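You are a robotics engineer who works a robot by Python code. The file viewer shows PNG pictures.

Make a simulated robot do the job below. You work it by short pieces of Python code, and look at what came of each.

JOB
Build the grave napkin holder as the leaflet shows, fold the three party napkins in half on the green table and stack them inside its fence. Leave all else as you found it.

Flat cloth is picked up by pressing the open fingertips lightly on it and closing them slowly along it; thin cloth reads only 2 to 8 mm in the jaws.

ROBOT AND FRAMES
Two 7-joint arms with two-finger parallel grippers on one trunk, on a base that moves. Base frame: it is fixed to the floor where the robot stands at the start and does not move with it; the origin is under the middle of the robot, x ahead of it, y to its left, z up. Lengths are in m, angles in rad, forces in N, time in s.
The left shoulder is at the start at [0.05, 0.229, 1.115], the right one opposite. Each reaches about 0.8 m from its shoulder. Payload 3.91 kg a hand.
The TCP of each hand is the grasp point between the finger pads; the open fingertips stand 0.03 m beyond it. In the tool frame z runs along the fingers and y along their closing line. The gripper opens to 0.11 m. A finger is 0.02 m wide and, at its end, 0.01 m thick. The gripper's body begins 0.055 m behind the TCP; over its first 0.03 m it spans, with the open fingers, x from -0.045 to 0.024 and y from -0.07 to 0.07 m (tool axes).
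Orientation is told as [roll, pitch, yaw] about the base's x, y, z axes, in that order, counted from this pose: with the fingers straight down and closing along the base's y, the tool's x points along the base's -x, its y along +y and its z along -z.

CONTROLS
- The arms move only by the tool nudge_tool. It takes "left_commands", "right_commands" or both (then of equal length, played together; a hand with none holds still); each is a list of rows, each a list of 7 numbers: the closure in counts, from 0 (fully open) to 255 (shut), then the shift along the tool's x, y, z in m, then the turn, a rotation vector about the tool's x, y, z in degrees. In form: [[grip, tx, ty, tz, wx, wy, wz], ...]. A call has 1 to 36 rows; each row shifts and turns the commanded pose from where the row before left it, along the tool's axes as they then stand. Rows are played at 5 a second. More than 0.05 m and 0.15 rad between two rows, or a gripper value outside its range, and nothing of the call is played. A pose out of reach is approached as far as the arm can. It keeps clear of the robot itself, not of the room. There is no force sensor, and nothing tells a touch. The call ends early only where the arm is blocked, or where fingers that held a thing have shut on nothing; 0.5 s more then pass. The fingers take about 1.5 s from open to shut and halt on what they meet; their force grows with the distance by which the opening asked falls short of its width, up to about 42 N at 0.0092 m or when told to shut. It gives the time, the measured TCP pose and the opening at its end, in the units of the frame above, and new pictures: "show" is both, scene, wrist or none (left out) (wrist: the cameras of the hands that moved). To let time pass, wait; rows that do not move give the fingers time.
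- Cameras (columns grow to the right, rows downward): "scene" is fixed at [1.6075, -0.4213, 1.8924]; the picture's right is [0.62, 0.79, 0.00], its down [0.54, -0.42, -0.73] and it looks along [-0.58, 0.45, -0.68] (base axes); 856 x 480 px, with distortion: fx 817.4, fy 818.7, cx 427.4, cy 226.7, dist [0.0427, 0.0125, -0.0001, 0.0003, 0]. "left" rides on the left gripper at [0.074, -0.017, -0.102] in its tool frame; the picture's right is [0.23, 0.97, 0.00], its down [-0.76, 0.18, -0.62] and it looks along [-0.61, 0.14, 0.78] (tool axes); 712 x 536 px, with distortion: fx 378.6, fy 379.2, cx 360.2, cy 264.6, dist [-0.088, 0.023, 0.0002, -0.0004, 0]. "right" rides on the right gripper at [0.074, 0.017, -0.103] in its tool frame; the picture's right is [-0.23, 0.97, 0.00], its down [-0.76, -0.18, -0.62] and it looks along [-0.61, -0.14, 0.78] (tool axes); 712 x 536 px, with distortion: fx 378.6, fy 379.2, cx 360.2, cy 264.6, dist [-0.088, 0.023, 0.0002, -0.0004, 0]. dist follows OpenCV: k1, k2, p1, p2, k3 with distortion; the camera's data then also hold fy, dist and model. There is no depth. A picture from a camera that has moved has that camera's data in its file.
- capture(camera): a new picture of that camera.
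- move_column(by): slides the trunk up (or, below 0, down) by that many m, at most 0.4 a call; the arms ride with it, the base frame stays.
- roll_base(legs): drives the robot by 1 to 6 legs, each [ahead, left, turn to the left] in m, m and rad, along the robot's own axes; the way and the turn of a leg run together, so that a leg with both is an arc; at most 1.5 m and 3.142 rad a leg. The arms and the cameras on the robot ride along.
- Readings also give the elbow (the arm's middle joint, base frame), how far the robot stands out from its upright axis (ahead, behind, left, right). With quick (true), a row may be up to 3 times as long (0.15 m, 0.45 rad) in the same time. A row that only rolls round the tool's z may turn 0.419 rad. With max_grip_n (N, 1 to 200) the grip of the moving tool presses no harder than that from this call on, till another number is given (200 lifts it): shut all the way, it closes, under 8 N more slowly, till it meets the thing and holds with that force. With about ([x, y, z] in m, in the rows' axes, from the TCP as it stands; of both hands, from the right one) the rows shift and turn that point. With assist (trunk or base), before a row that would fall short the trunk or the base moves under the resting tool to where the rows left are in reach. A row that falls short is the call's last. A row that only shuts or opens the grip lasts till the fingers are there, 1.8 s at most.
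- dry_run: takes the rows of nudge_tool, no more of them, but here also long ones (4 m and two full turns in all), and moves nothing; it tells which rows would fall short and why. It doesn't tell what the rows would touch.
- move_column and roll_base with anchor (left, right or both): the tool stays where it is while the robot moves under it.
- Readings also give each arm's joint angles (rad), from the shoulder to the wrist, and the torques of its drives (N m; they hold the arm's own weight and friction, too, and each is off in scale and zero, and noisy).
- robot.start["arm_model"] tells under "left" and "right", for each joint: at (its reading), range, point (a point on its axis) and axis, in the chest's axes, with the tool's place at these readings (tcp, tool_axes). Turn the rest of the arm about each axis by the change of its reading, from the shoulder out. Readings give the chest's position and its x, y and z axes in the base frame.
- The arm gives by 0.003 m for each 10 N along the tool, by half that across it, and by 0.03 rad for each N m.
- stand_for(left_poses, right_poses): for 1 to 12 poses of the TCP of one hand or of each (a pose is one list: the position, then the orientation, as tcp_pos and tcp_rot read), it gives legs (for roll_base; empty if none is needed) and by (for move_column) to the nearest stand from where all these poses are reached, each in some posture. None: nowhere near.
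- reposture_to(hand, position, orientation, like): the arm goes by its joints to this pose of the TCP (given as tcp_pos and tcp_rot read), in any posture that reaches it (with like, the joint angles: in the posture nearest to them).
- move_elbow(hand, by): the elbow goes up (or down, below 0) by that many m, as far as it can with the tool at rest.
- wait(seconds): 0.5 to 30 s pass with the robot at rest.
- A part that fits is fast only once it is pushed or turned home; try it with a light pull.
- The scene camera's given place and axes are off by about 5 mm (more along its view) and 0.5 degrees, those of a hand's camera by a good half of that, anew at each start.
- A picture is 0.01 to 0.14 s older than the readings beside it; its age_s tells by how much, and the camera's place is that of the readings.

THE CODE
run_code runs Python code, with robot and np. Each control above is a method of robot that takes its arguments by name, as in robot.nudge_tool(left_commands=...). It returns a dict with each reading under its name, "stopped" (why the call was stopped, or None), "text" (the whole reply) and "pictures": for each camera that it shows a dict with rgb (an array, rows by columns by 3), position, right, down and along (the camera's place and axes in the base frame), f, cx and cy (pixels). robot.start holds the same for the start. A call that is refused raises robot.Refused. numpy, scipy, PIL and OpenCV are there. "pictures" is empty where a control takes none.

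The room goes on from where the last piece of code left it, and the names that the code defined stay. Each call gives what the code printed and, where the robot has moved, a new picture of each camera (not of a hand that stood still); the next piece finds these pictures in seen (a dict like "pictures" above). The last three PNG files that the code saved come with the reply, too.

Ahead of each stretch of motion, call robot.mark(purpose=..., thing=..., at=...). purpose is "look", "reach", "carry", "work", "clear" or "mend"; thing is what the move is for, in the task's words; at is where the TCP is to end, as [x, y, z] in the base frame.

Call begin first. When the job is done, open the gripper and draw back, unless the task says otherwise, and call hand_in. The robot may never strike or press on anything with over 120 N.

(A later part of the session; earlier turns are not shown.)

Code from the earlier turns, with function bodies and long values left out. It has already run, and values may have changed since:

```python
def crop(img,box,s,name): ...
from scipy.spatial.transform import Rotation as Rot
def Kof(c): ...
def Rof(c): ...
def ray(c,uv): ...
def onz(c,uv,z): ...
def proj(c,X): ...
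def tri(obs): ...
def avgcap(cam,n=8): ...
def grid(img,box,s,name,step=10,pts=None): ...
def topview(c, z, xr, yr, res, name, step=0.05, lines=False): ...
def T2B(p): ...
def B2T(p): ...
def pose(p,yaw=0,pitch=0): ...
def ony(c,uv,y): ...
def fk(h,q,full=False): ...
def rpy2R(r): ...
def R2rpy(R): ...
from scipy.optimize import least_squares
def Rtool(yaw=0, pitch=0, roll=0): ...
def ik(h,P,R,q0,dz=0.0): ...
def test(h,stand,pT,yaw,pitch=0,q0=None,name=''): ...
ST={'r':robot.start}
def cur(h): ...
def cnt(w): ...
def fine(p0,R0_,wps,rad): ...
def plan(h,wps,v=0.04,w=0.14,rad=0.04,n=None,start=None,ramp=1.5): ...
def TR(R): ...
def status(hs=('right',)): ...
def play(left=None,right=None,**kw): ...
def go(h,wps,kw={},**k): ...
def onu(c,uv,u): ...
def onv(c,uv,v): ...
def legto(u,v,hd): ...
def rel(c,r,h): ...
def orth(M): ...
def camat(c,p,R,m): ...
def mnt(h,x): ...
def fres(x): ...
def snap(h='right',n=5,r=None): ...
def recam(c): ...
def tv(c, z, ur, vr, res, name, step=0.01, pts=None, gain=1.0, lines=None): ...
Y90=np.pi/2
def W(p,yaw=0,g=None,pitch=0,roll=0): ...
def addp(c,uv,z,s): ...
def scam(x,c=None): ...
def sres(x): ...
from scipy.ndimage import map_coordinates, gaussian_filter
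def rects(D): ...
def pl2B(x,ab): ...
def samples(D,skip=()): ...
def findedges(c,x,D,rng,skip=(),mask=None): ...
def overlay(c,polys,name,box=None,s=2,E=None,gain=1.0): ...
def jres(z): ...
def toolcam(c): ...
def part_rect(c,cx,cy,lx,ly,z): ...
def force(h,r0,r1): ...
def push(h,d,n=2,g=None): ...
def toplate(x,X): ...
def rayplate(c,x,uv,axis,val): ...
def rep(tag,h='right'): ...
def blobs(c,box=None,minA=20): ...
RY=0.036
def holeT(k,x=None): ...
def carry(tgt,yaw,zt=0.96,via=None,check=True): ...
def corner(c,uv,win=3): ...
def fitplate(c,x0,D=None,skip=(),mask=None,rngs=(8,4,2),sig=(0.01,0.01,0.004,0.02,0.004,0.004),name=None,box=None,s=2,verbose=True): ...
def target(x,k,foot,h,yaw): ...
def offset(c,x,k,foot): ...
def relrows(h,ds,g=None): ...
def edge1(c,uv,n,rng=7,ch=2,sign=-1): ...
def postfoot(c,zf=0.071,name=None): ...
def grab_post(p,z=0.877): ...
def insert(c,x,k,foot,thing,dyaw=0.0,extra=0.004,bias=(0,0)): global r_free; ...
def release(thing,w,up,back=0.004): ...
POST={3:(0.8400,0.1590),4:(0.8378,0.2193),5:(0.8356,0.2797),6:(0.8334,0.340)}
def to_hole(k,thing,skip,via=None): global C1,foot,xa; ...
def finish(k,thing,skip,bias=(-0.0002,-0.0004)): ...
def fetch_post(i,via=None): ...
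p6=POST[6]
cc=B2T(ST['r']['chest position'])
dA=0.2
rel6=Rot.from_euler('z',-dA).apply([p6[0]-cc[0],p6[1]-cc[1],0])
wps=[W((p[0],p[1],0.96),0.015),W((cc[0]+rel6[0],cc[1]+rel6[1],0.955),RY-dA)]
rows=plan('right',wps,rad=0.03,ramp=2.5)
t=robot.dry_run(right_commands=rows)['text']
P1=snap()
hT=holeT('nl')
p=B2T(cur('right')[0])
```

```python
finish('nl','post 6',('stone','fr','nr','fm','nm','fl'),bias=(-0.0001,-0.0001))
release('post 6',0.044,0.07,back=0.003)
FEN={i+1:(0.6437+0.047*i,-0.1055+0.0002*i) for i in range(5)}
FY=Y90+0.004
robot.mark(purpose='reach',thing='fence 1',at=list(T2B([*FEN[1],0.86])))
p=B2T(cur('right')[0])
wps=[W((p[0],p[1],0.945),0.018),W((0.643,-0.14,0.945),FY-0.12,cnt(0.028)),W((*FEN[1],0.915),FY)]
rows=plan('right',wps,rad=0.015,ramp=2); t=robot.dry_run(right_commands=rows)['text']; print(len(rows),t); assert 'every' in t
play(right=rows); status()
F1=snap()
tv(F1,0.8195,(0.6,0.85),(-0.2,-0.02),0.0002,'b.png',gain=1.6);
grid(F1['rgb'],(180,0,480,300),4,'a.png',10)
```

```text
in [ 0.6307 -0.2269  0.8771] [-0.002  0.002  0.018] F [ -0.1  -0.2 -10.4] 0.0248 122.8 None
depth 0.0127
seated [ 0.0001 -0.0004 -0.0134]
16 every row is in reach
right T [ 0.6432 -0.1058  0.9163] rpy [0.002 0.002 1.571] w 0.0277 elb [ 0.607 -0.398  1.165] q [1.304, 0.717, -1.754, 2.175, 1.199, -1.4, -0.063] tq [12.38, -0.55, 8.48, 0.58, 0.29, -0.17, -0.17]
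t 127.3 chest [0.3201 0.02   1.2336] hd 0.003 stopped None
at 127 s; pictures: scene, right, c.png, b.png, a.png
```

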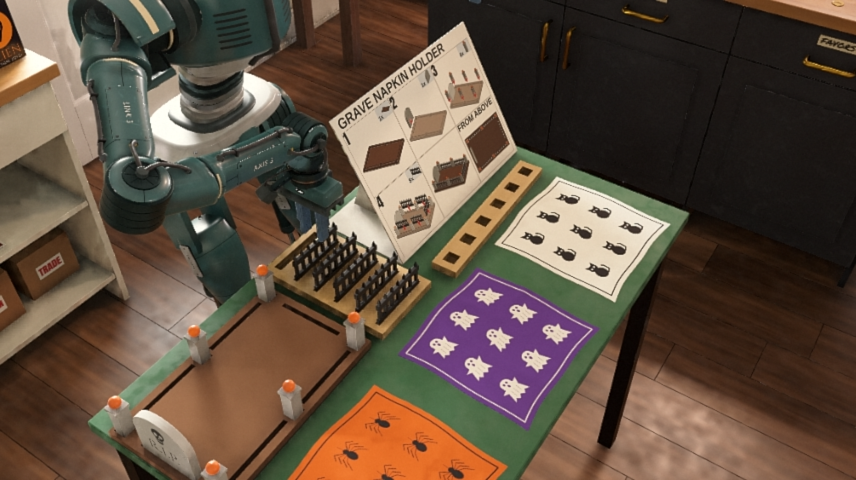

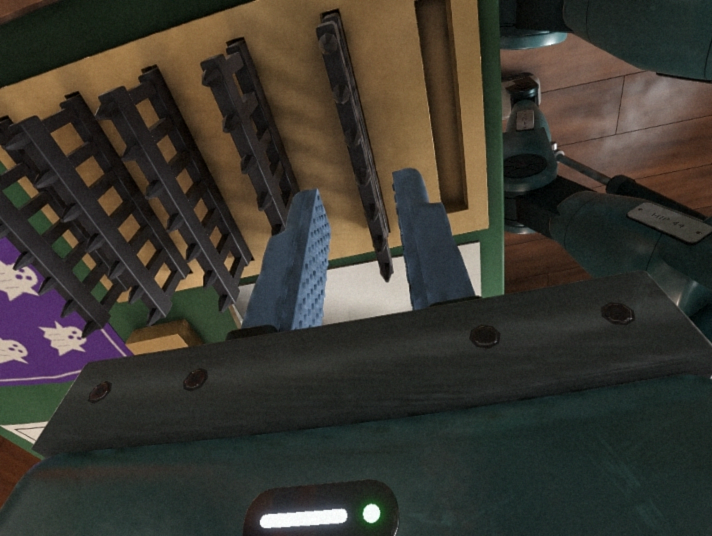

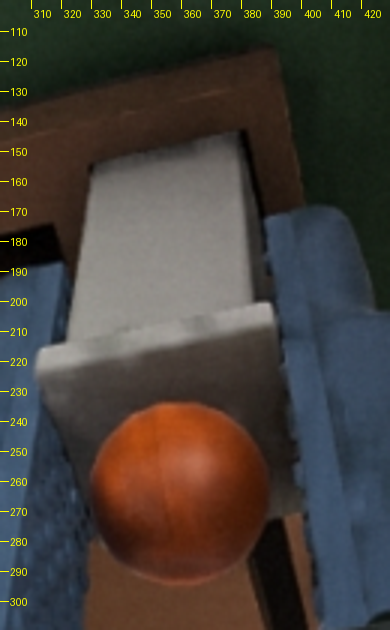

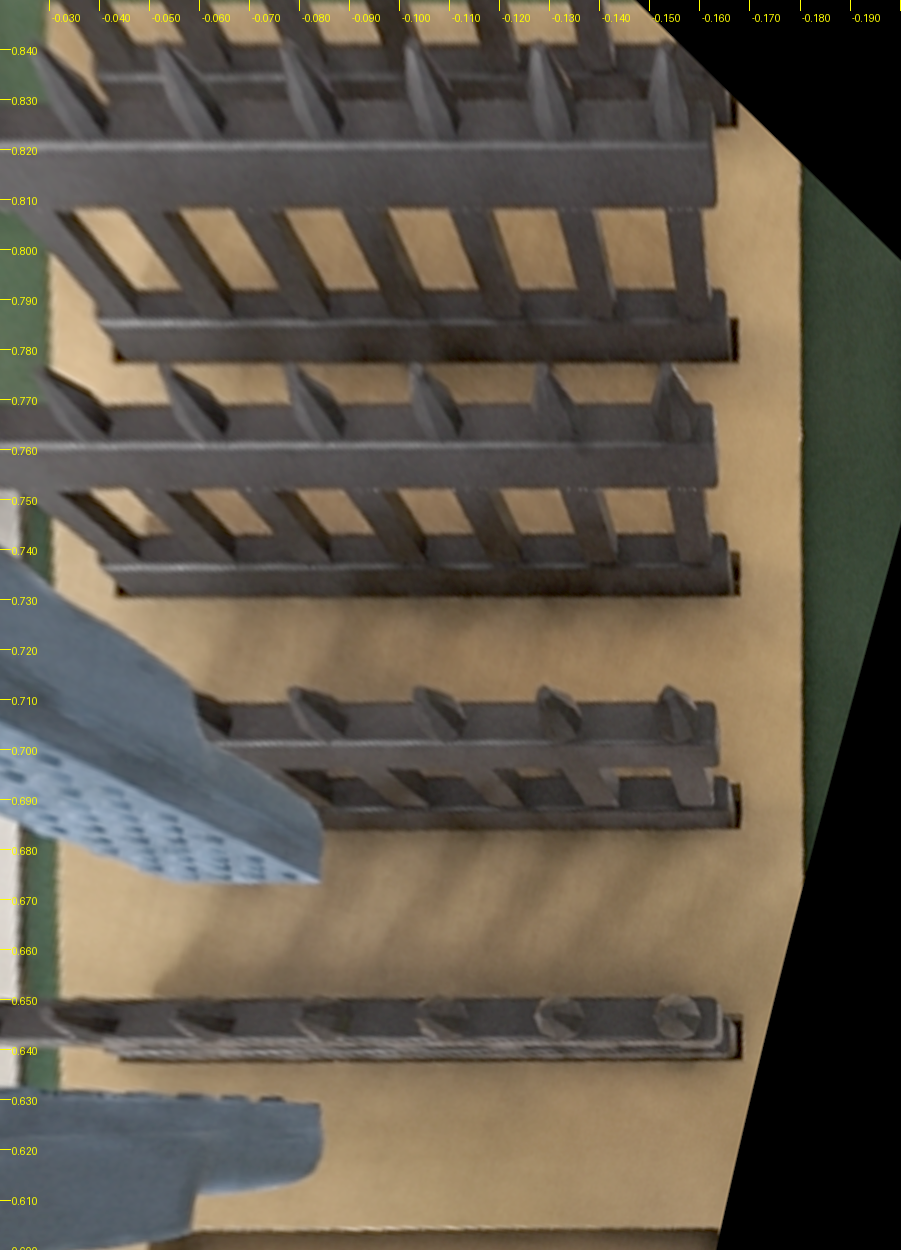

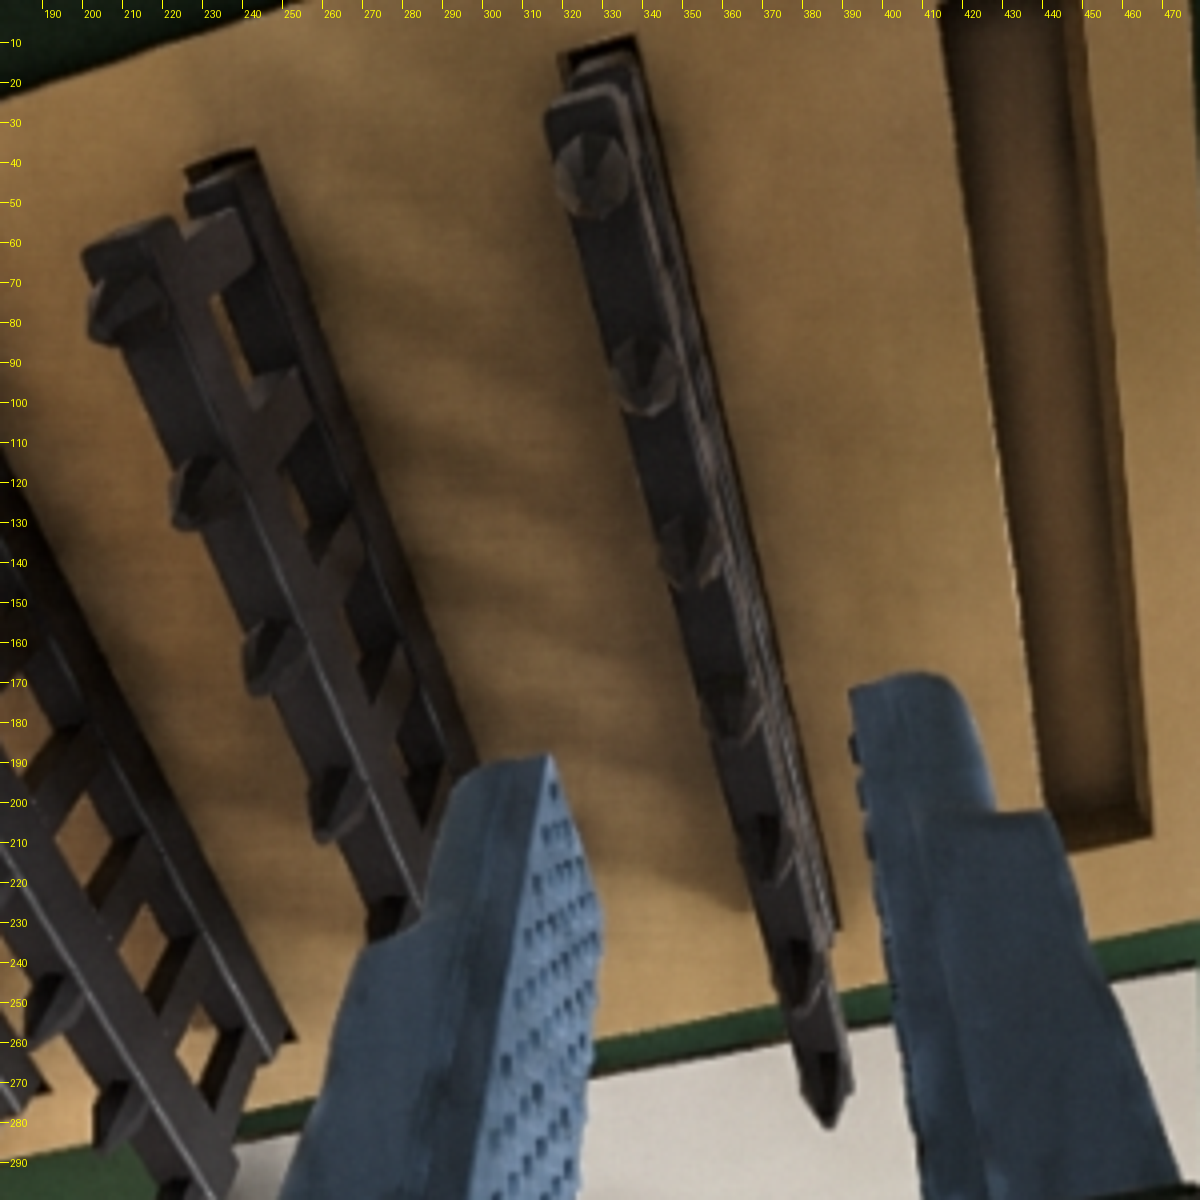

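```python
FEN={1:(0.6424,-0.1062),2:(0.6888,-0.1060),3:(0.7354,-0.1058),4:(0.7822,-0.1055),5:(0.8290,-0.1052)}
FY=Y90+0.002
go('right',[W((*FEN[1],0.895),FY),W((*FEN[1],0.862),FY)],v=0.02,rad=0.008)
F2=snap()
play(right=[[255,0,0,0,0,0,0]],max_grip_n=25); status()
F3=snap()
grid(F2['rgb'],(280,0,440,330),4,'a.png',10)
grid(F3['rgb'],(280,0,440,330),4,'b.png',10)
```

```text
right T [ 0.6434 -0.1058  0.862 ] rpy [-0.005 -0.005  1.577] w 0.0063 elb [ 0.601 -0.392  1.138] q [1.197, 0.693, -1.812, 2.082, 1.065, -1.307, -0.086] tq [12.35, -0.04, 7.71, 1.0, 0.38, -0.18, -0.19]
t 129.9 chest [0.3201 0.02   1.2336] hd 0.003 stopped None
at 130 s; pictures: scene, right, a.png, b.png
```

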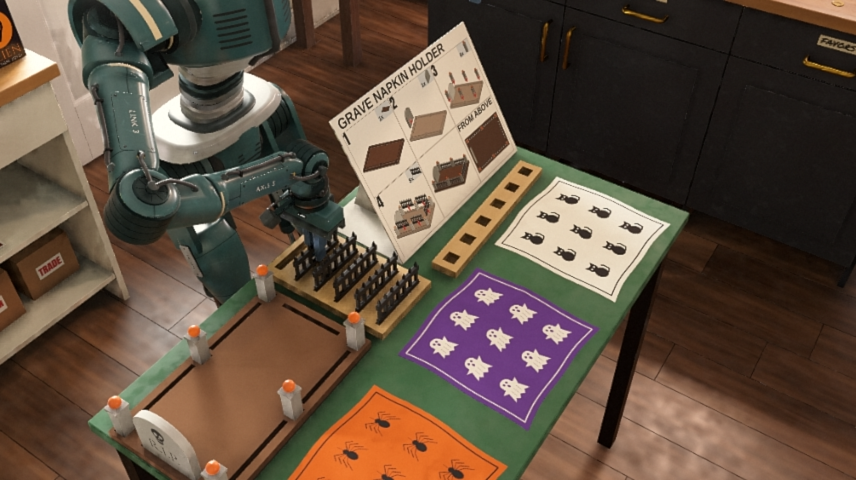

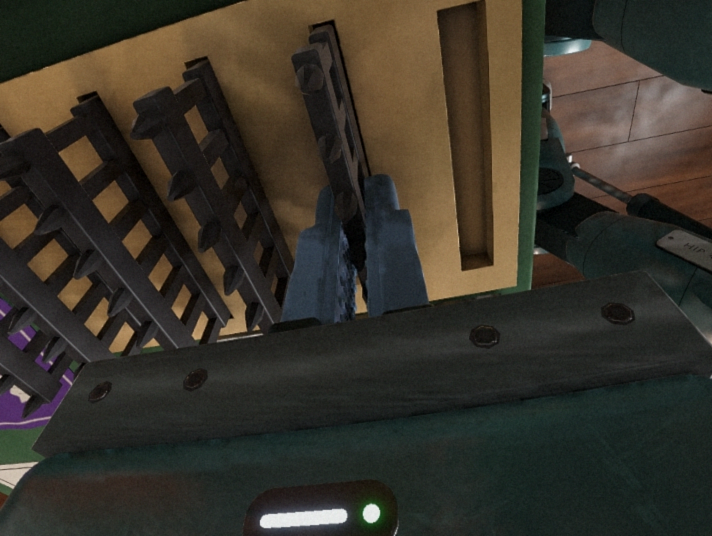

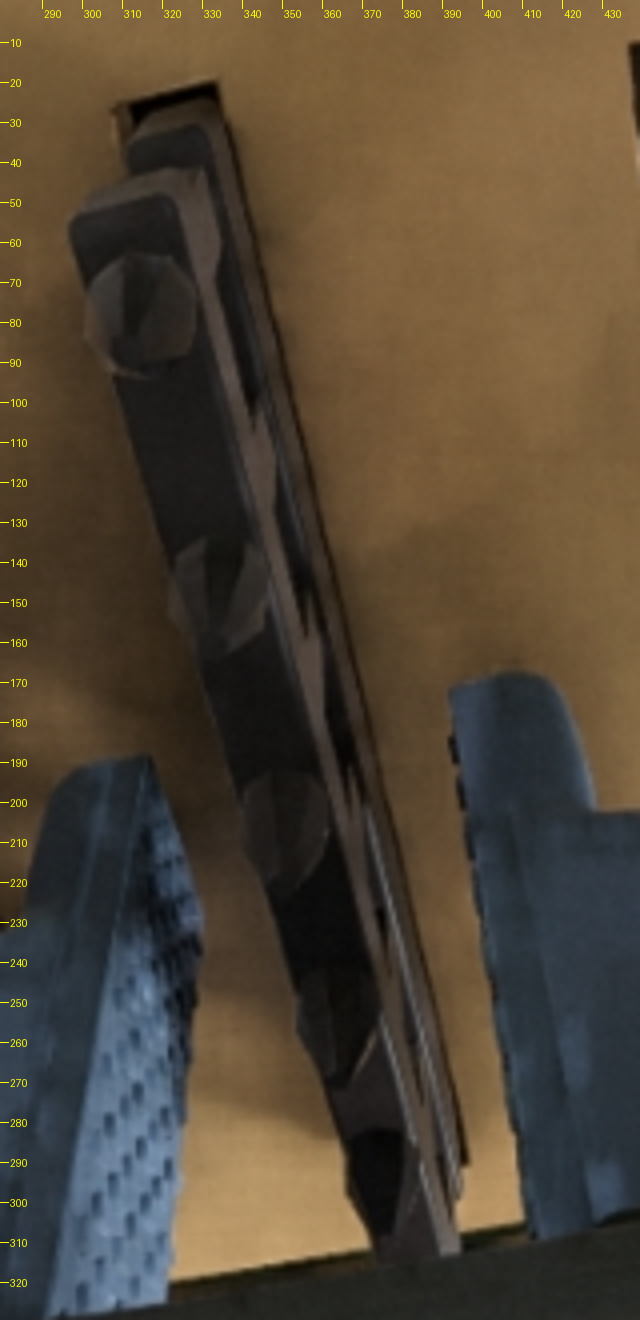

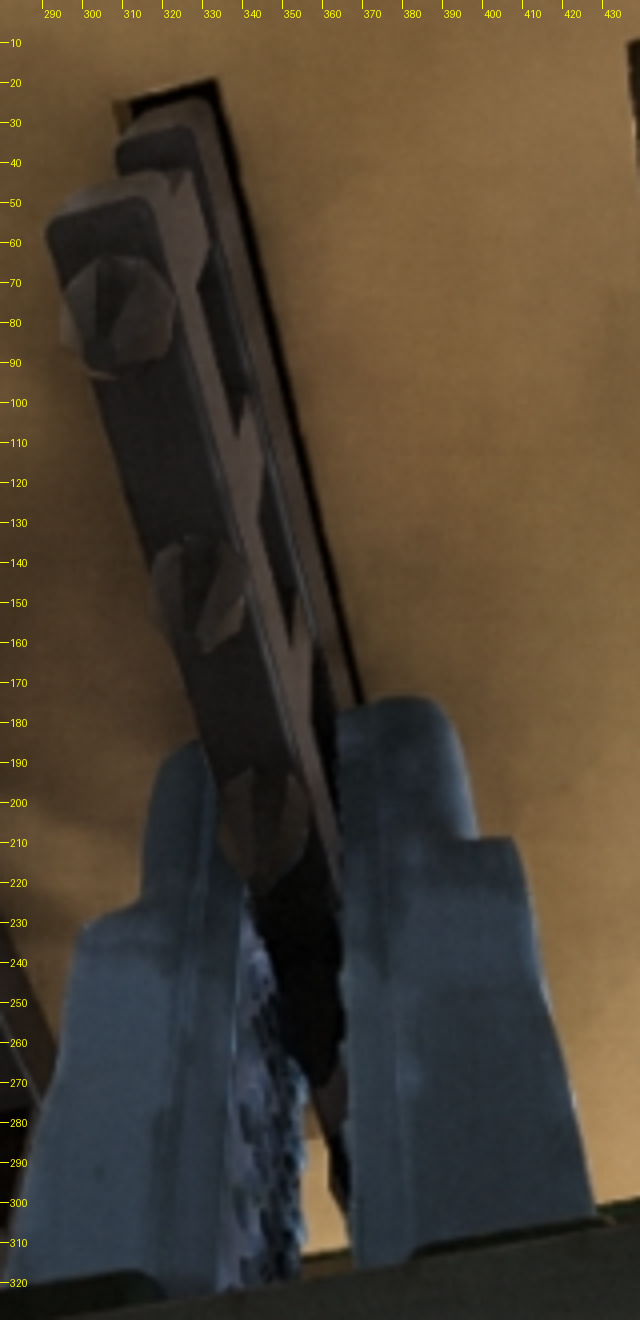

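```python
XP=np.array([0.7335,-0.384,0.8195,0.0185,0,-0.008])
hT=holeT('snr'); print(hT)
robot.mark(purpose='carry',thing='fence 1',at=list(T2B([hT[0],hT[1],0.862])))
carry((hT[0]+0.006,hT[1],0.890),Y90+0.0185,zt=0.975)
C1=snap(n=8)
ALLP=('stone','fr','nr','fm','nm','fl','nl')
xa,_=fitplate(C1,XP,skip=ALLP,name='b.png',rngs=(12,6,3,2))
g=C1['rgb']; grid(np.clip(255*(g/255.)**0.7,0,255).astype(np.uint8),(280,0,440,200),6,'a.png',10)
```

```text
[ 0.6365 -0.4676  0.8187]
16 every row is in reach
right T [ 0.6411 -0.4674  0.8895] rpy [ 0.002 -0.003  1.589] w 0.0063 elb [ 0.384 -0.519  1.225] q [1.199, 1.583, -1.714, 1.82, 1.442, -1.073, -1.319] tq [6.3, 3.72, 8.92, -1.1, 0.28, -0.13, -0.2]
t 133.6 chest [0.3201 0.02   1.234 ] hd 0.003 stopped None
plate [ 0.7327 -0.3805  0.8214  0.0175  0.0011 -0.0082  0.1417] n 57 mad 0.12 {'snr': 17, 'sfr': 40}
at 134 s; pictures: scene, right, b.png, a.png
```

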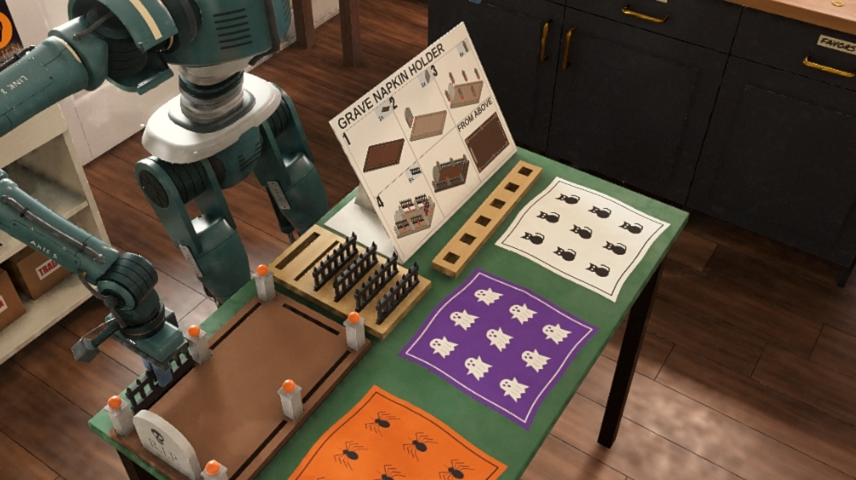

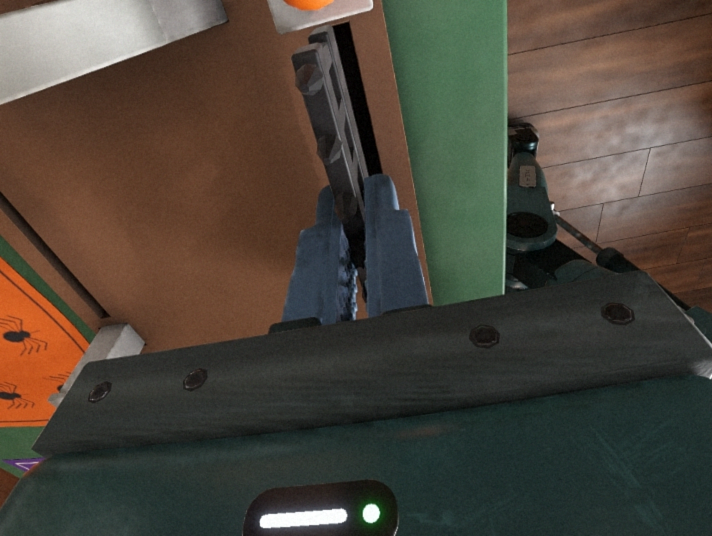

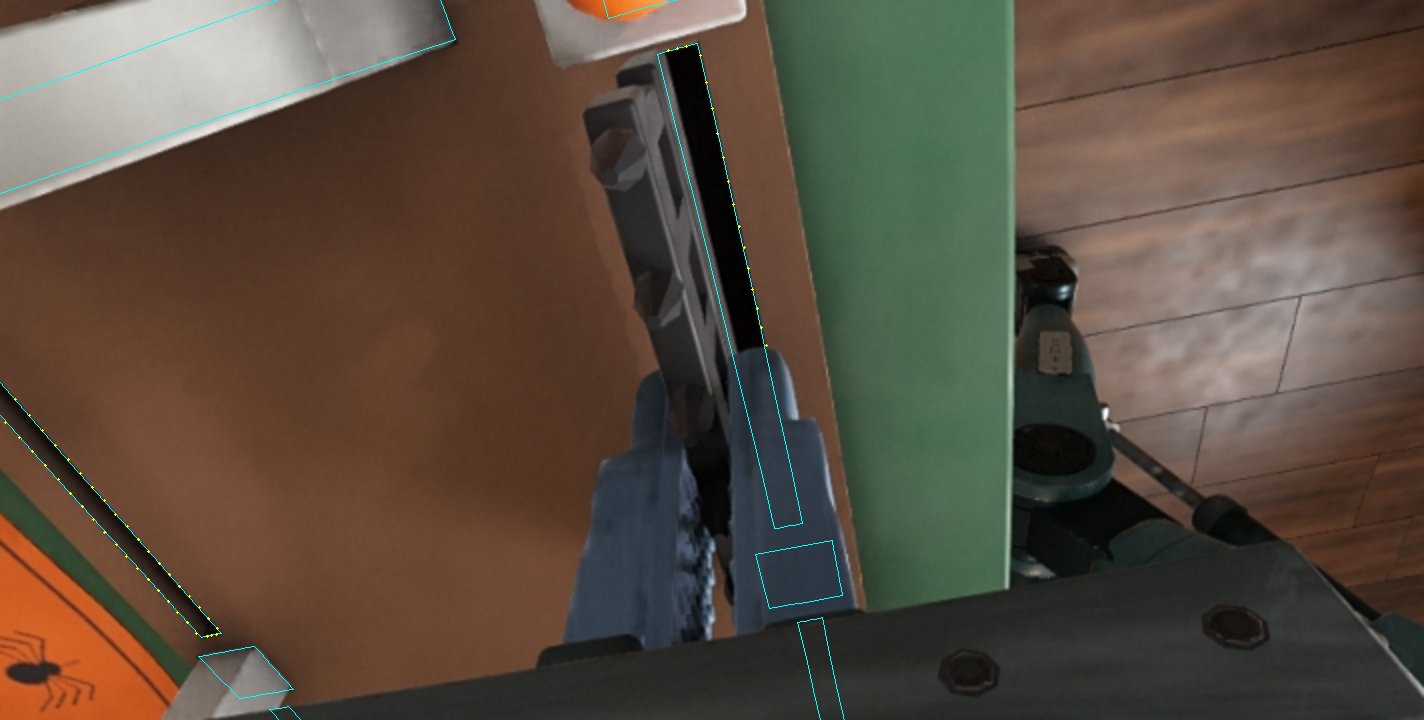

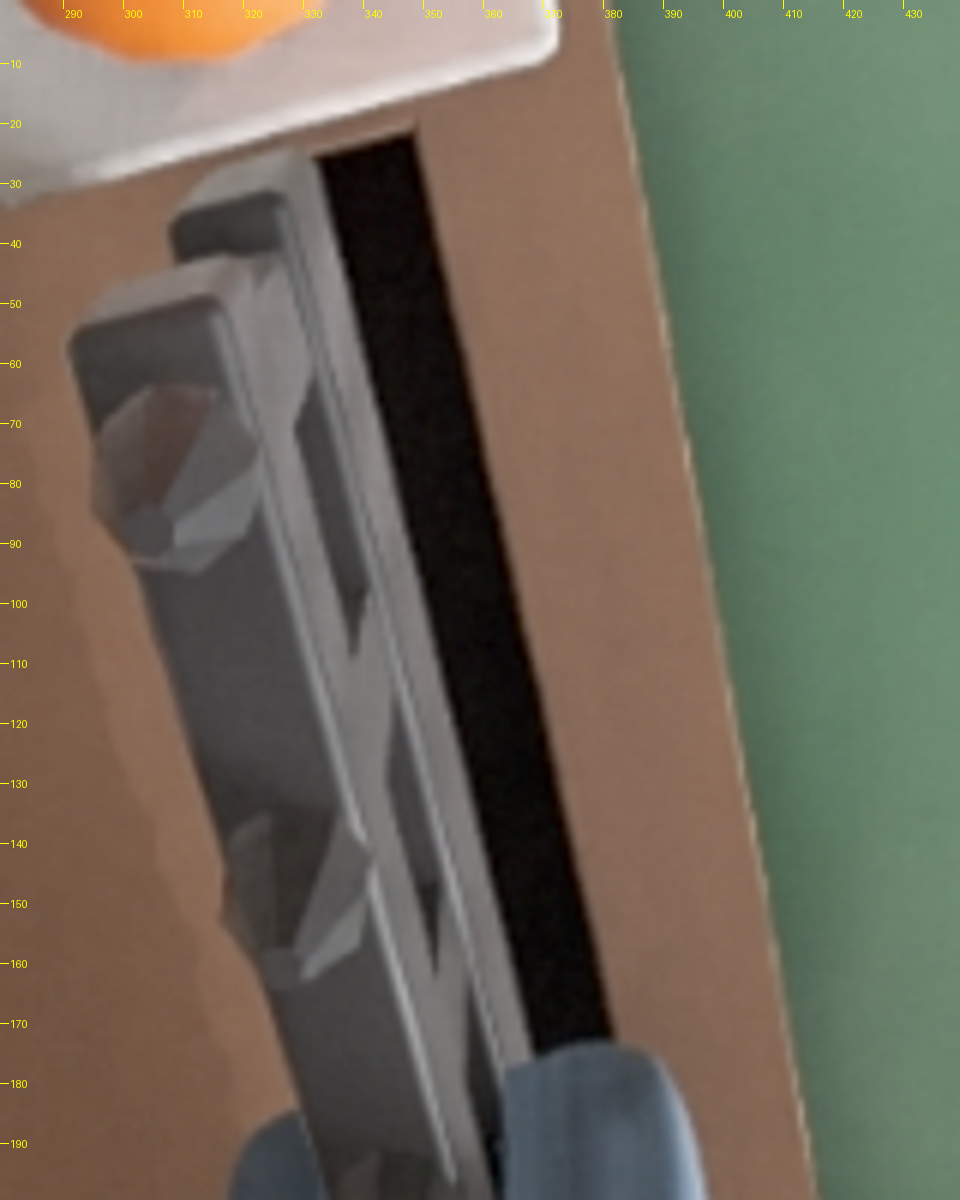

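```python
def fencefoot(c,zf=0.056,verbose=True):
    tc=toolcam(c); hl,hw=0.061,0.0034
    def model(p):
        cx,cy,a=p; L=[]
        for t in np.linspace(0.055,0.0,12): L.append(((cx+t,cy+hw+a*t,zf),(1,0,0),(0,1,0)))
        return [np.array(a,float) for a in zip(*L)]
    p=np.array([0,0,0.])
    for rng in (4,2.5):
        X,T,N=model(p); uv=proj(tc,X); t=proj(tc,X+0.001*T)-uv; n=np.c_[-t[:,1],t[:,0]]; n/=np.linalg.norm(n,axis=1)[:,None]; n*=np.sign((n*(proj(tc,X+0.001*N)-uv)).sum(1))[:,None]
        EE=[edge1(c,uv[i],n[i],rng) for i in range(len(X))]; E=np.array([e[0] for e in EE])
        s=least_squares(lambda z:((proj(tc,model([0,*z])[0])-E)*n).sum(1),p[1:],loss='soft_l1',f_scale=0.4,x_scale=[1e-3,1e-2]); p[1:]=s.x
    xs_=[]
    for y in (-0.0015,0,0.0015):
        X=np.array([hl,p[1]+p[2]*hl+y,zf]); uv=proj(tc,X); n=proj(tc,X+[0.001,0,0])-uv; n/=np.linalg.norm(n)
        ss=np.arange(-8,8.01,0.25); pp=uv+ss[:,None]*n
        im=gaussian_filter(c['rgb'].astype(float),(0.6,0.6,0)); col=np.stack([map_coordinates(im[...,k],[pp[:,1],pp[:,0]],order=1) for k in range(3)],1)
        v=(col[:,0]-col[:,2]); j=np.argmax(np.gradient(v)); xs_.append(onz(tc,pp[j],zf)[0])
    p[0]=np.median(xs_)-hl
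    if verbose: print('fence foot',p,'res',np.round(s.fun,1),'g',np.round(np.median([e[1] for e in EE]),1),'ends',np.round(xs_,4))
    return np.array([p[0],p[1],zf]),p[2]
foot,fa=fencefoot(C1)
tc=toolcam(C1); print([onz(tc,uv,0.056) for uv in [(332.3,26),(368.5,175),(329,24.2),(316,28.5)]])
print('offset',offset(C1,xa,'snr',foot),'yaw fence',TR(C1['tR'])[2]-fa-Y90,'plate',xa[3])
print(B2T(onz(C1,[(348.5,21),(381.7,172),(333,25)],holeT('snr',xa)[2])),holeT('snr',xa))
```

```text
fence foot [-0.0008  0.0003  0.0013] res [-0.1  0.1  0.3 -0.1 -0.1 -0.1 -0.1 -0.3  0.4 -0.1  0.3 -0.1] g 36.6 ends [0.0602 0.0602 0.0603]
[array([0.0594, 0.0039, 0.056 ]), array([-0.002 ,  0.0038,  0.056 ]), array([0.0602, 0.0028, 0.056 ]), array([ 0.06  , -0.0022,  0.056 ])]
offset [ 0.0051 -0.0025  0.013 ] yaw fence 0.01695211444034217 plate 0.017535145909613966
[[ 0.6326 -0.5259  0.8205]
 [ 0.6314 -0.4594  0.8205]
 [ 0.6389 -0.5258  0.8205]] [ 0.6356 -0.4639  0.8205]
at 134 s; pictures: none, as the robot has not moved
```

```python
dep=insert(C1,xa,'snr',foot,'fence 1',extra=0.003)
C2=snap(); x,_=fitplate(C2,xa,skip=ALLP); print(offset(C2,x,'snr',foot)); status()
g=C2['rgb']; grid(np.clip(255*(g/255.)**0.7,0,255).astype(np.uint8),(280,0,440,200),6,'a.png',10)
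```

```text
in [ 0.6365 -0.4654  0.8624] [-0.    -0.005  1.589] F [ 1.2  0.3 -7.8] 0.0063 135.3 None
depth 0.0141
plate [ 0.7326 -0.3807  0.8225  0.0163  0.0005 -0.0082  0.0986] n 39 mad 0.13 {'snr': 12, 'sfr': 27}
[ 0.0007 -0.0003 -0.0152]
right T [ 0.6365 -0.4654  0.8624] rpy [-0.    -0.005  1.589] w 0.0063 elb [ 0.393 -0.519  1.22 ] q [1.147, 1.548, -1.749, 1.789, 1.419, -0.988, -1.302] tq [5.04, 2.51, 6.96, -1.27, 0.35, 0.11, -0.21]
t 135.3 chest [0.3196 0.0206 1.234 ] hd 0.001 stopped None
at 135 s; pictures: scene, right, a.png
```

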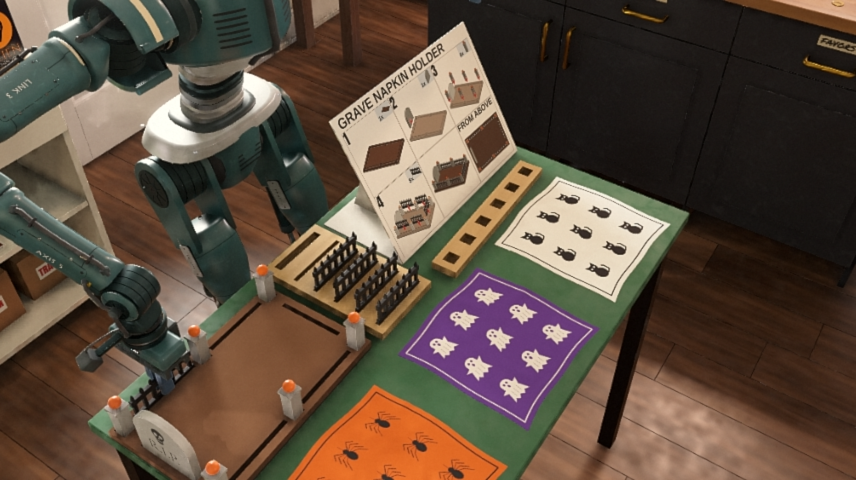

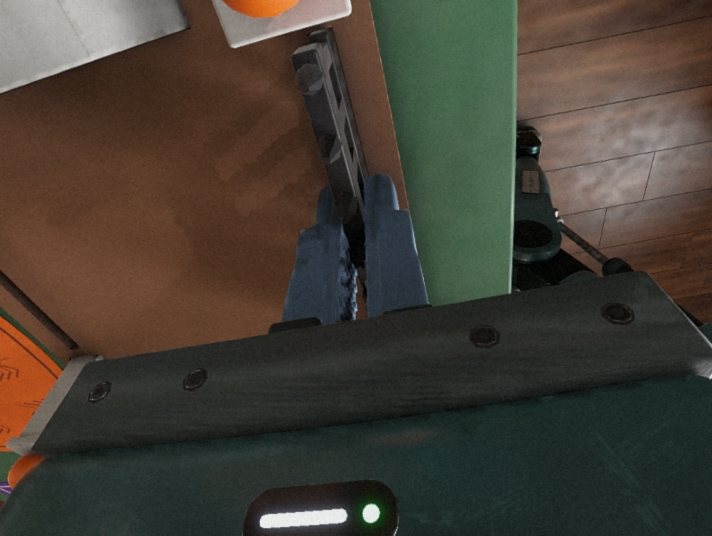

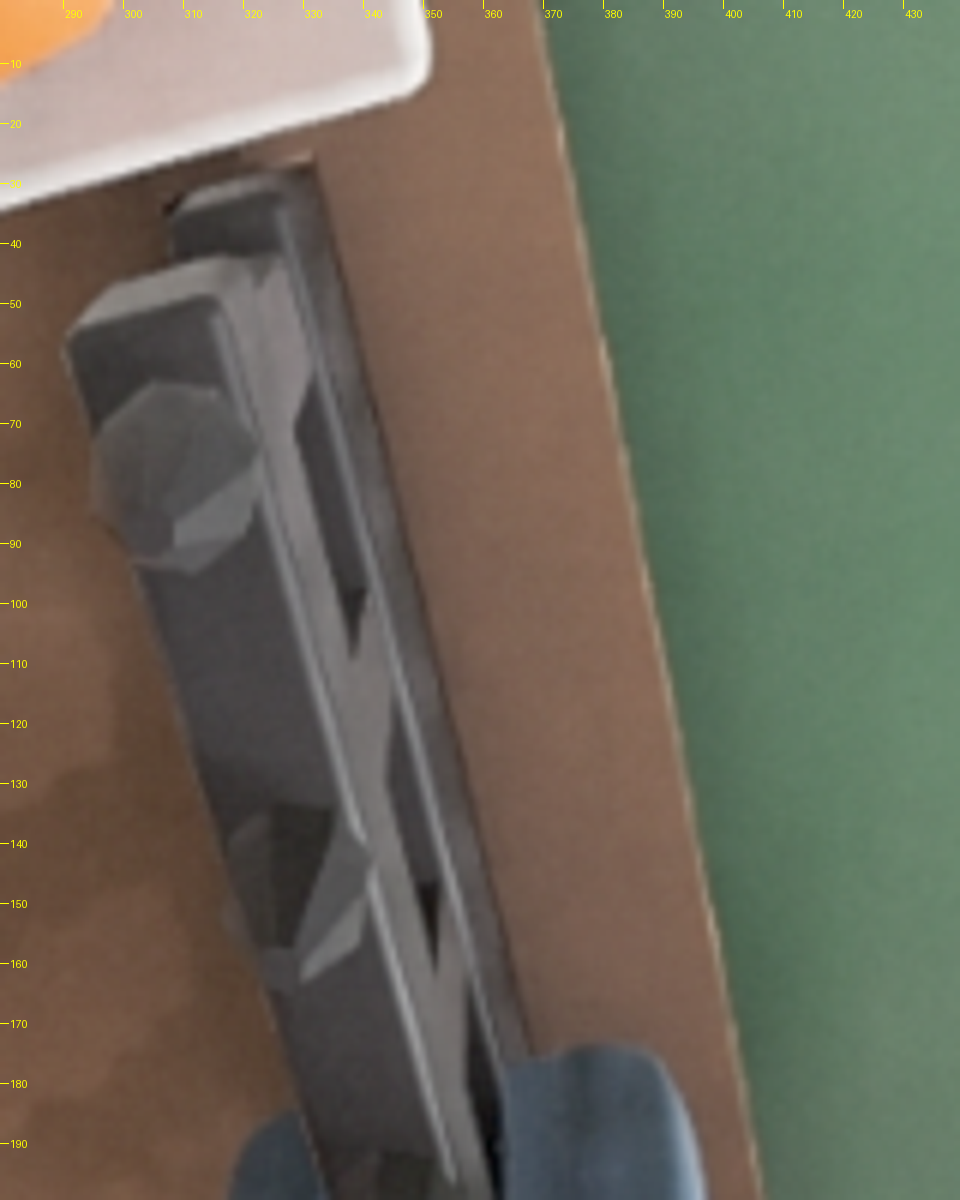

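```python
play(right=[[255,0,0,0.005,0,0,0]]*3,max_grip_n=200); rep('press')
play(right=[[255,0,0,-0.0052,0,0,0]]*4); rep('pull')
c=snap(); x,_=fitplate(c,xa,skip=ALLP); print(offset(c,x,'snr',foot))
g=c['rgb']; grid(np.clip(255*(g/255.)**0.7,0,255).astype(np.uint8),(280,0,440,200),5,'a.png',10)
```

```text
press [ 0.6368 -0.4653  0.8623] [-0.004  0.     1.585] F [  3.1   2.8 -42.6] 0.0063 136.4 None
pull [ 0.6369 -0.4655  0.8664] [0.003 0.    1.587] F [-0.9  1.   0.5] 0.0063 137.6 None
plate [ 0.7327 -0.3808  0.822   0.0156  0.0005 -0.0081  0.1165] n 41 mad 0.11 {'snr': 13, 'sfr': 28}
[ 0.001  -0.0006 -0.0107]
at 138 s; pictures: scene, right, a.png
```

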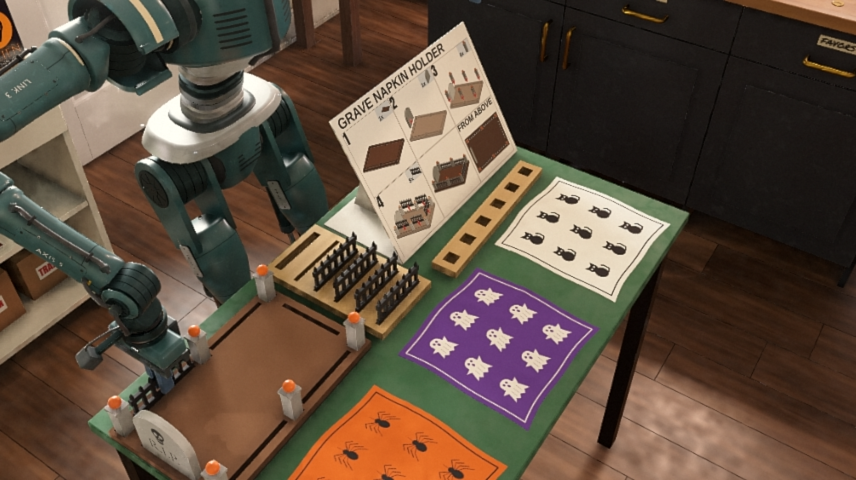

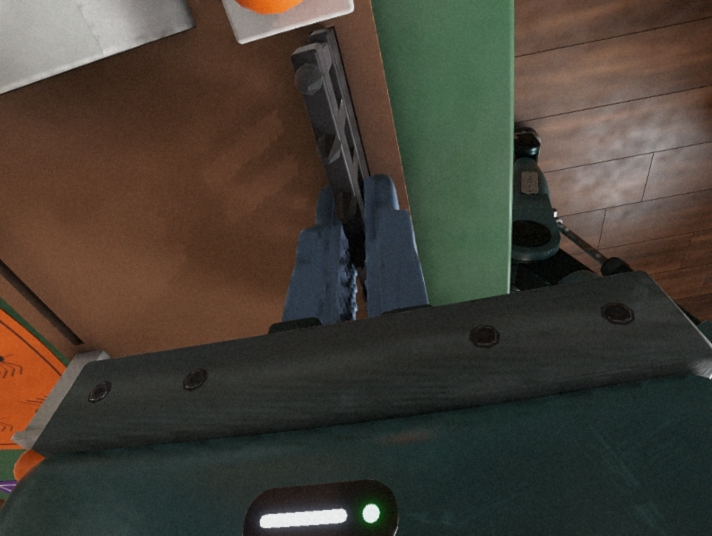

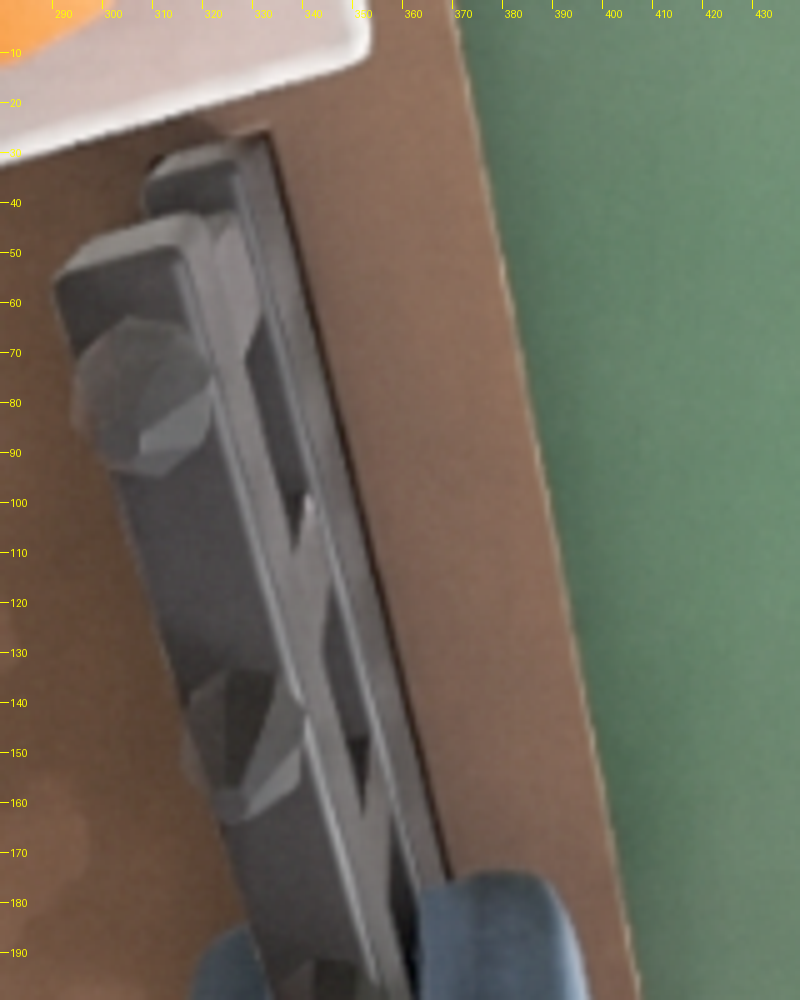

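```python
push('right',0.006,n=2); rep('seat')
release('fence 1',0.028,0.08,back=0.002)
def fetch_fence(i,via=None):
    p=FEN[i]; robot.mark(purpose='reach',thing='fence %d'%i,at=list(T2B([p[0],p[1],0.862])))
    carry((p[0],p[1],0.912),FY,zt=0.948,via=via)
    c=snap(n=3); tv(c,0.8195,(p[0]-0.025,p[0]+0.025),(-0.19,-0.03),0.0002,'c.png',gain=1.6,lines=[[(p[0]-0.0046,-0.04),(p[0]-0.0046,-0.1685),(p[0]+0.0046,-0.1685)]])
    go('right',[W((p[0],p[1],0.895),FY),W((p[0],p[1],0.862),FY)],v=0.02,rad=0.008)
    play(right=[[255,0,0,0,0,0,0]],max_grip_n=25); status(); assert 0.005<ST['r']['right_width']<0.008
def to_slot(k,thing,done,via=None,yaw=Y90+0.0175,off=(0.005,0)):
    global C1,xa,foot,fa
    hT=holeT(k); robot.mark(purpose='carry',thing=thing,at=list(T2B([hT[0],hT[1],0.862])))
    carry((hT[0]+off[0],hT[1]+off[1],0.889),yaw,zt=0.972,via=via)
    C1=snap(n=8)
    xa,_=fitplate(C1,XP,skip=ALLP+done,name='b.png',rngs=(10,6,3,2))
    foot,fa=fencefoot(C1)
    print('offset',offset(C1,xa,k,foot),'yaw fence',TR(C1['tR'])[2]-fa,'plate',xa[3],xa[3]+Y90)
    grid(np.clip(255*(C1['rgb']/255.)**0.7,0,255).astype(np.uint8),(280,0,440,200),4,'a.png',10)
XP=np.array([0.7327,-0.383,0.8205,0.0175,0,-0.008])
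fetch_fence(2)
to_slot('snl','fence 2',('snr',))
```

```text
seat [ 0.6365 -0.4646  0.8622] [ 0.002 -0.     1.587] F [ 0.1  1.1 -5.8] 0.0063 138.3 None
15 every row is in reach
right T [ 0.6889 -0.1057  0.912 ] rpy [-0.002  0.     1.577] w 0.0281 elb [ 0.607 -0.391  1.151] q [1.237, 0.691, -1.641, 2.014, 1.213, -1.431, -0.22] tq [13.87, -0.09, 8.9, 0.44, 0.32, -0.22, -0.25]
t 142.8 chest [0.3201 0.02   1.2342] hd 0.003 stopped None
right T [ 0.6883 -0.1063  0.8617] rpy [-0.002  0.     1.568] w 0.0063 elb [ 0.603 -0.385  1.127] q [1.147, 0.667, -1.686, 1.929, 1.115, -1.347, -0.232] tq [13.2, -0.41, 8.44, 0.68, 0.4, -0.2, -0.23]
t 145.4 chest [0.32   0.0199 1.2342] hd 0.003 stopped None
12 every row is in reach
right T [ 0.6385 -0.3033  0.8888] rpy [0.004 0.002 1.587] w 0.0063 elb [ 0.451 -0.507  1.196] q [1.183, 1.344, -1.716, 2.157, 1.19, -1.196, -0.695] tq [8.43, 2.3, 8.51, -0.13, 0.49, -0.15, -0.19]
t 148.2 chest [0.3202 0.0202 1.2327] hd 0.003 stopped None
plate [ 0.7317 -0.3847  0.8213  0.0158 -0.0015 -0.0102  0.159 ] n 95 mad 0.17 {'snl': 19, 'sfl': 38, 'end': 38}
fence foot [-0.0019  0.0006 -0.0021] res [ 0.1 -0.3 -0.1  0.1  0.1  0.2  0.1  0.  -0.1 -0.3 -0.1  0.2] g 31.6 ends [0.0591 0.0591 0.059 ]
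offset [0.0057 0.0029 0.0126] yaw fence 1.5891494300070526 plate 0.015793469342081694 1.5865897961369781
at 148 s; pictures: scene, right, c.png, b.png, a.png
```

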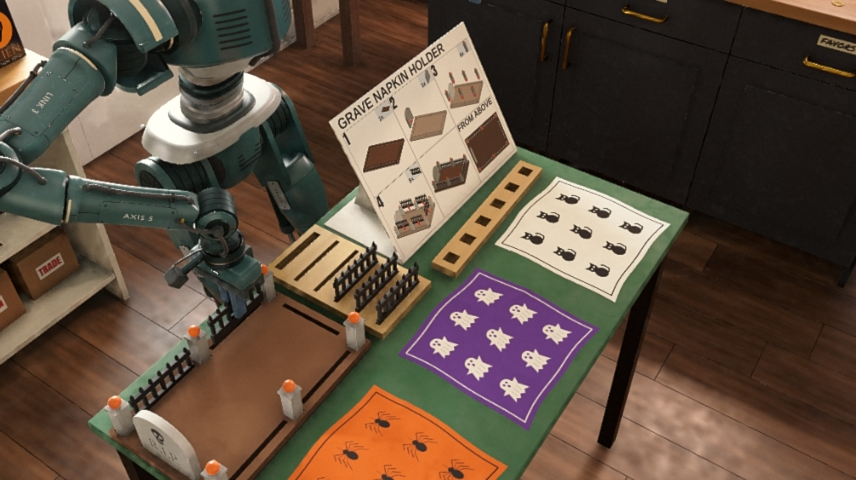

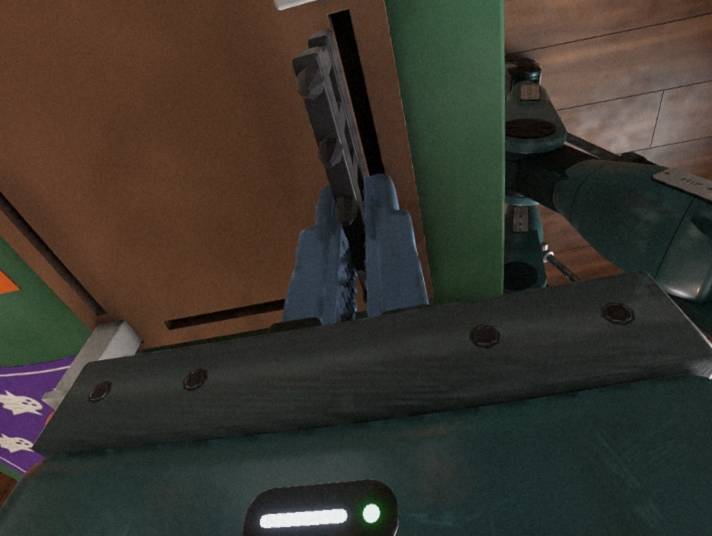

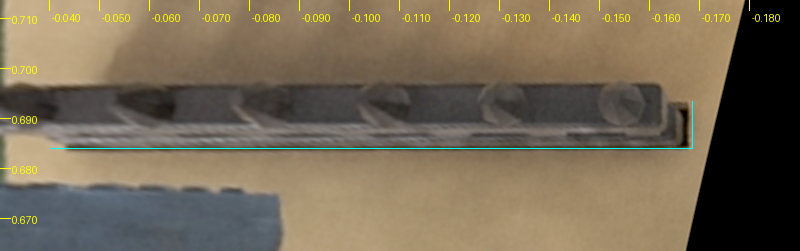

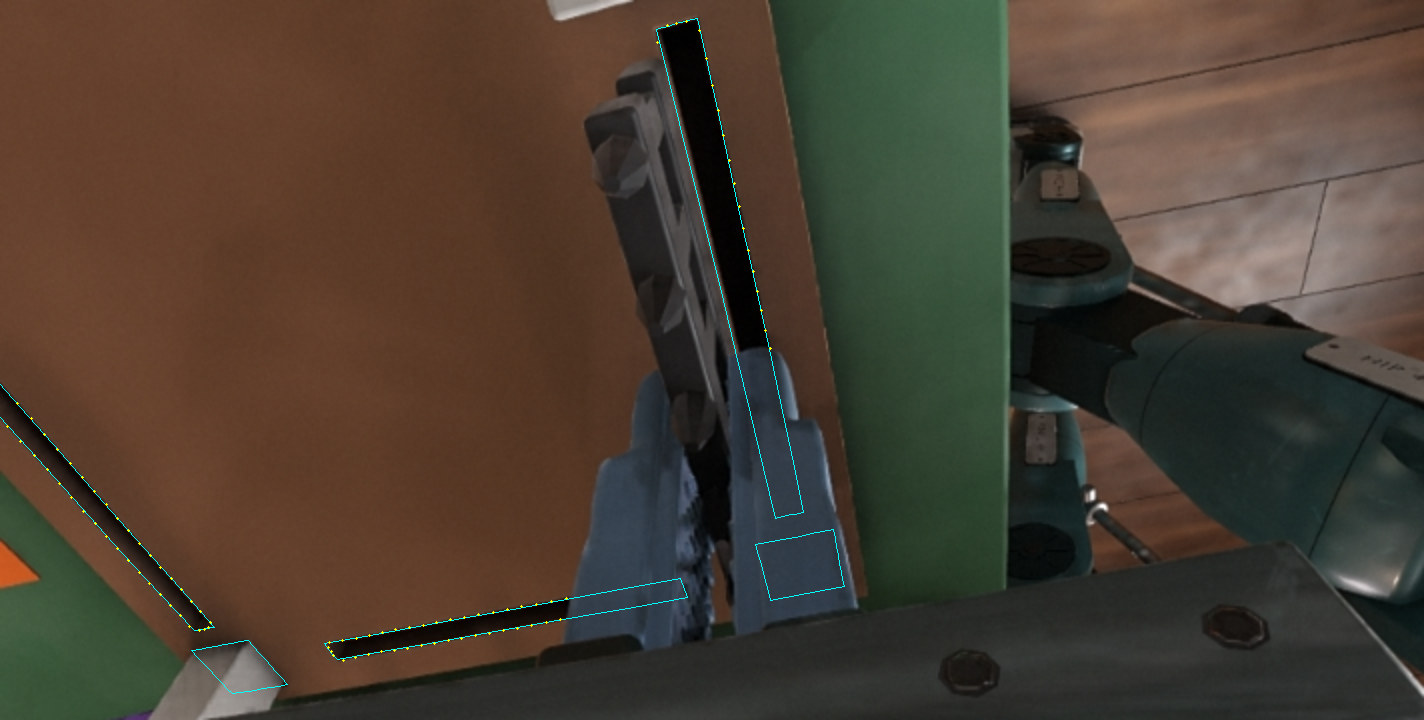

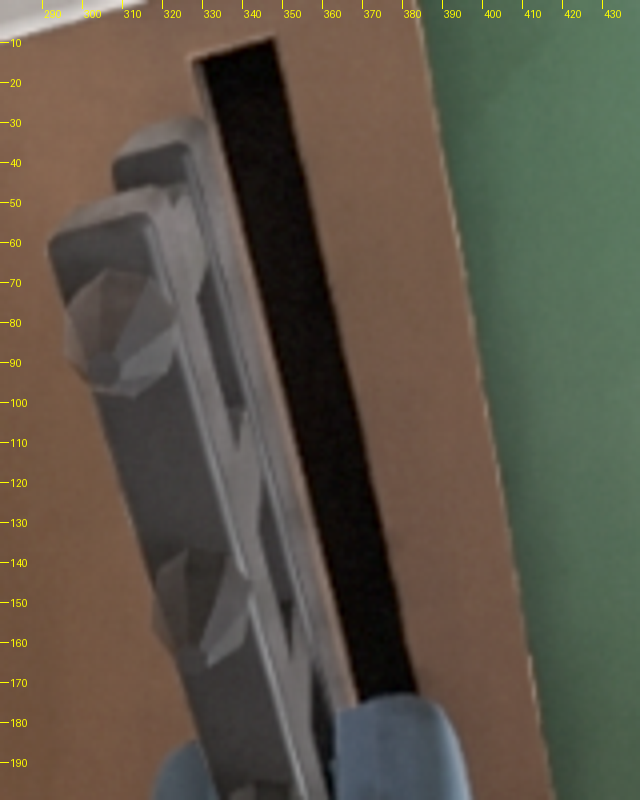

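```python
def finish_f(k,thing,done,bias=(-0.0002,0),dyaw=0.0):
    dep=insert(C1,xa,k,foot,thing,bias=bias,extra=0.003,dyaw=dyaw)
    c=snap(n=3); x,_=fitplate(c,xa,skip=ALLP+done,verbose=False); o=offset(c,x,k,foot); print('seated',o)
    grid(np.clip(255*(c['rgb']/255.)**0.7,0,255).astype(np.uint8),(280,0,440,200),3,'d.png',10)
    assert dep>0.011 and o[2]<-0.011
foot[1]=0.0002
finish_f('snl','fence 2',('snr',))
release('fence 2',0.028,0.08,back=0.003)
fetch_fence(5)
XP[1]=-0.381
to_slot('sfr','fence 5',('snr','snl'),off=(0.004,0))
```

```text
in [ 0.6321 -0.3056  0.862 ] [0.002 0.002 1.587] F [-2.7  1.  -4.7] 0.0063 149.8 None
depth 0.0142
seated [-0.0005  0.0006 -0.0143]
12 every row is in reach
right T [ 0.8287 -0.104   0.9118] rpy [ 0.002 -0.004  1.578] w 0.0281 elb [ 0.642 -0.335  1.155] q [1.288, 0.482, -1.569, 1.419, 1.346, -1.405, -0.623] tq [17.73, -0.35, 9.22, 0.1, 0.18, -0.11, -0.17]
t 153.5 chest [0.3201 0.0203 1.234 ] hd 0.003 stopped None
right T [ 0.8278 -0.106   0.8621] rpy [0.002 0.004 1.571] w 0.0063 elb [ 0.641 -0.325  1.135] q [1.229, 0.449, -1.627, 1.337, 1.311, -1.311, -0.639] tq [18.98, -1.03, 9.93, -0.97, -0.29, 0.17, -0.2]
t 156.5 chest [0.3197 0.0201 1.2329] hd 0.003 stopped None
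16 every row is in reach
right T [ 0.8375 -0.4613  0.8884] rpy [-0.003  0.002  1.589] w 0.0063 elb [ 0.55  -0.454  1.17 ] q [1.223, 0.972, -1.522, 1.018, 1.527, -1.26, -1.543] tq [15.74, 2.48, 8.03, -0.8, 0.2, -0.12, -0.18]
t 160.1 chest [0.3201 0.0202 1.2339] hd 0.003 stopped None
plate [ 0.7292 -0.3791  0.8192  0.019   0.0001 -0.0079 -0.3958] n 30 mad 0.19 {'sfr': 30}
fence foot [-0.0026  0.0025 -0.0433] res [ -0.7   0.1   0.9   1.5   1.6  -2.  -11.   -1.4  -0.3  -0.2   0.7   0.6] g 13.0 ends [0.0584 0.0584 0.0584]
offset [0.0059 0.0002 0.0125] yaw fence 1.632280736834896 plate 0.01903792816766792 1.5898342549625646
at 160 s; pictures: scene, right, c.png, b.png, a.png
```

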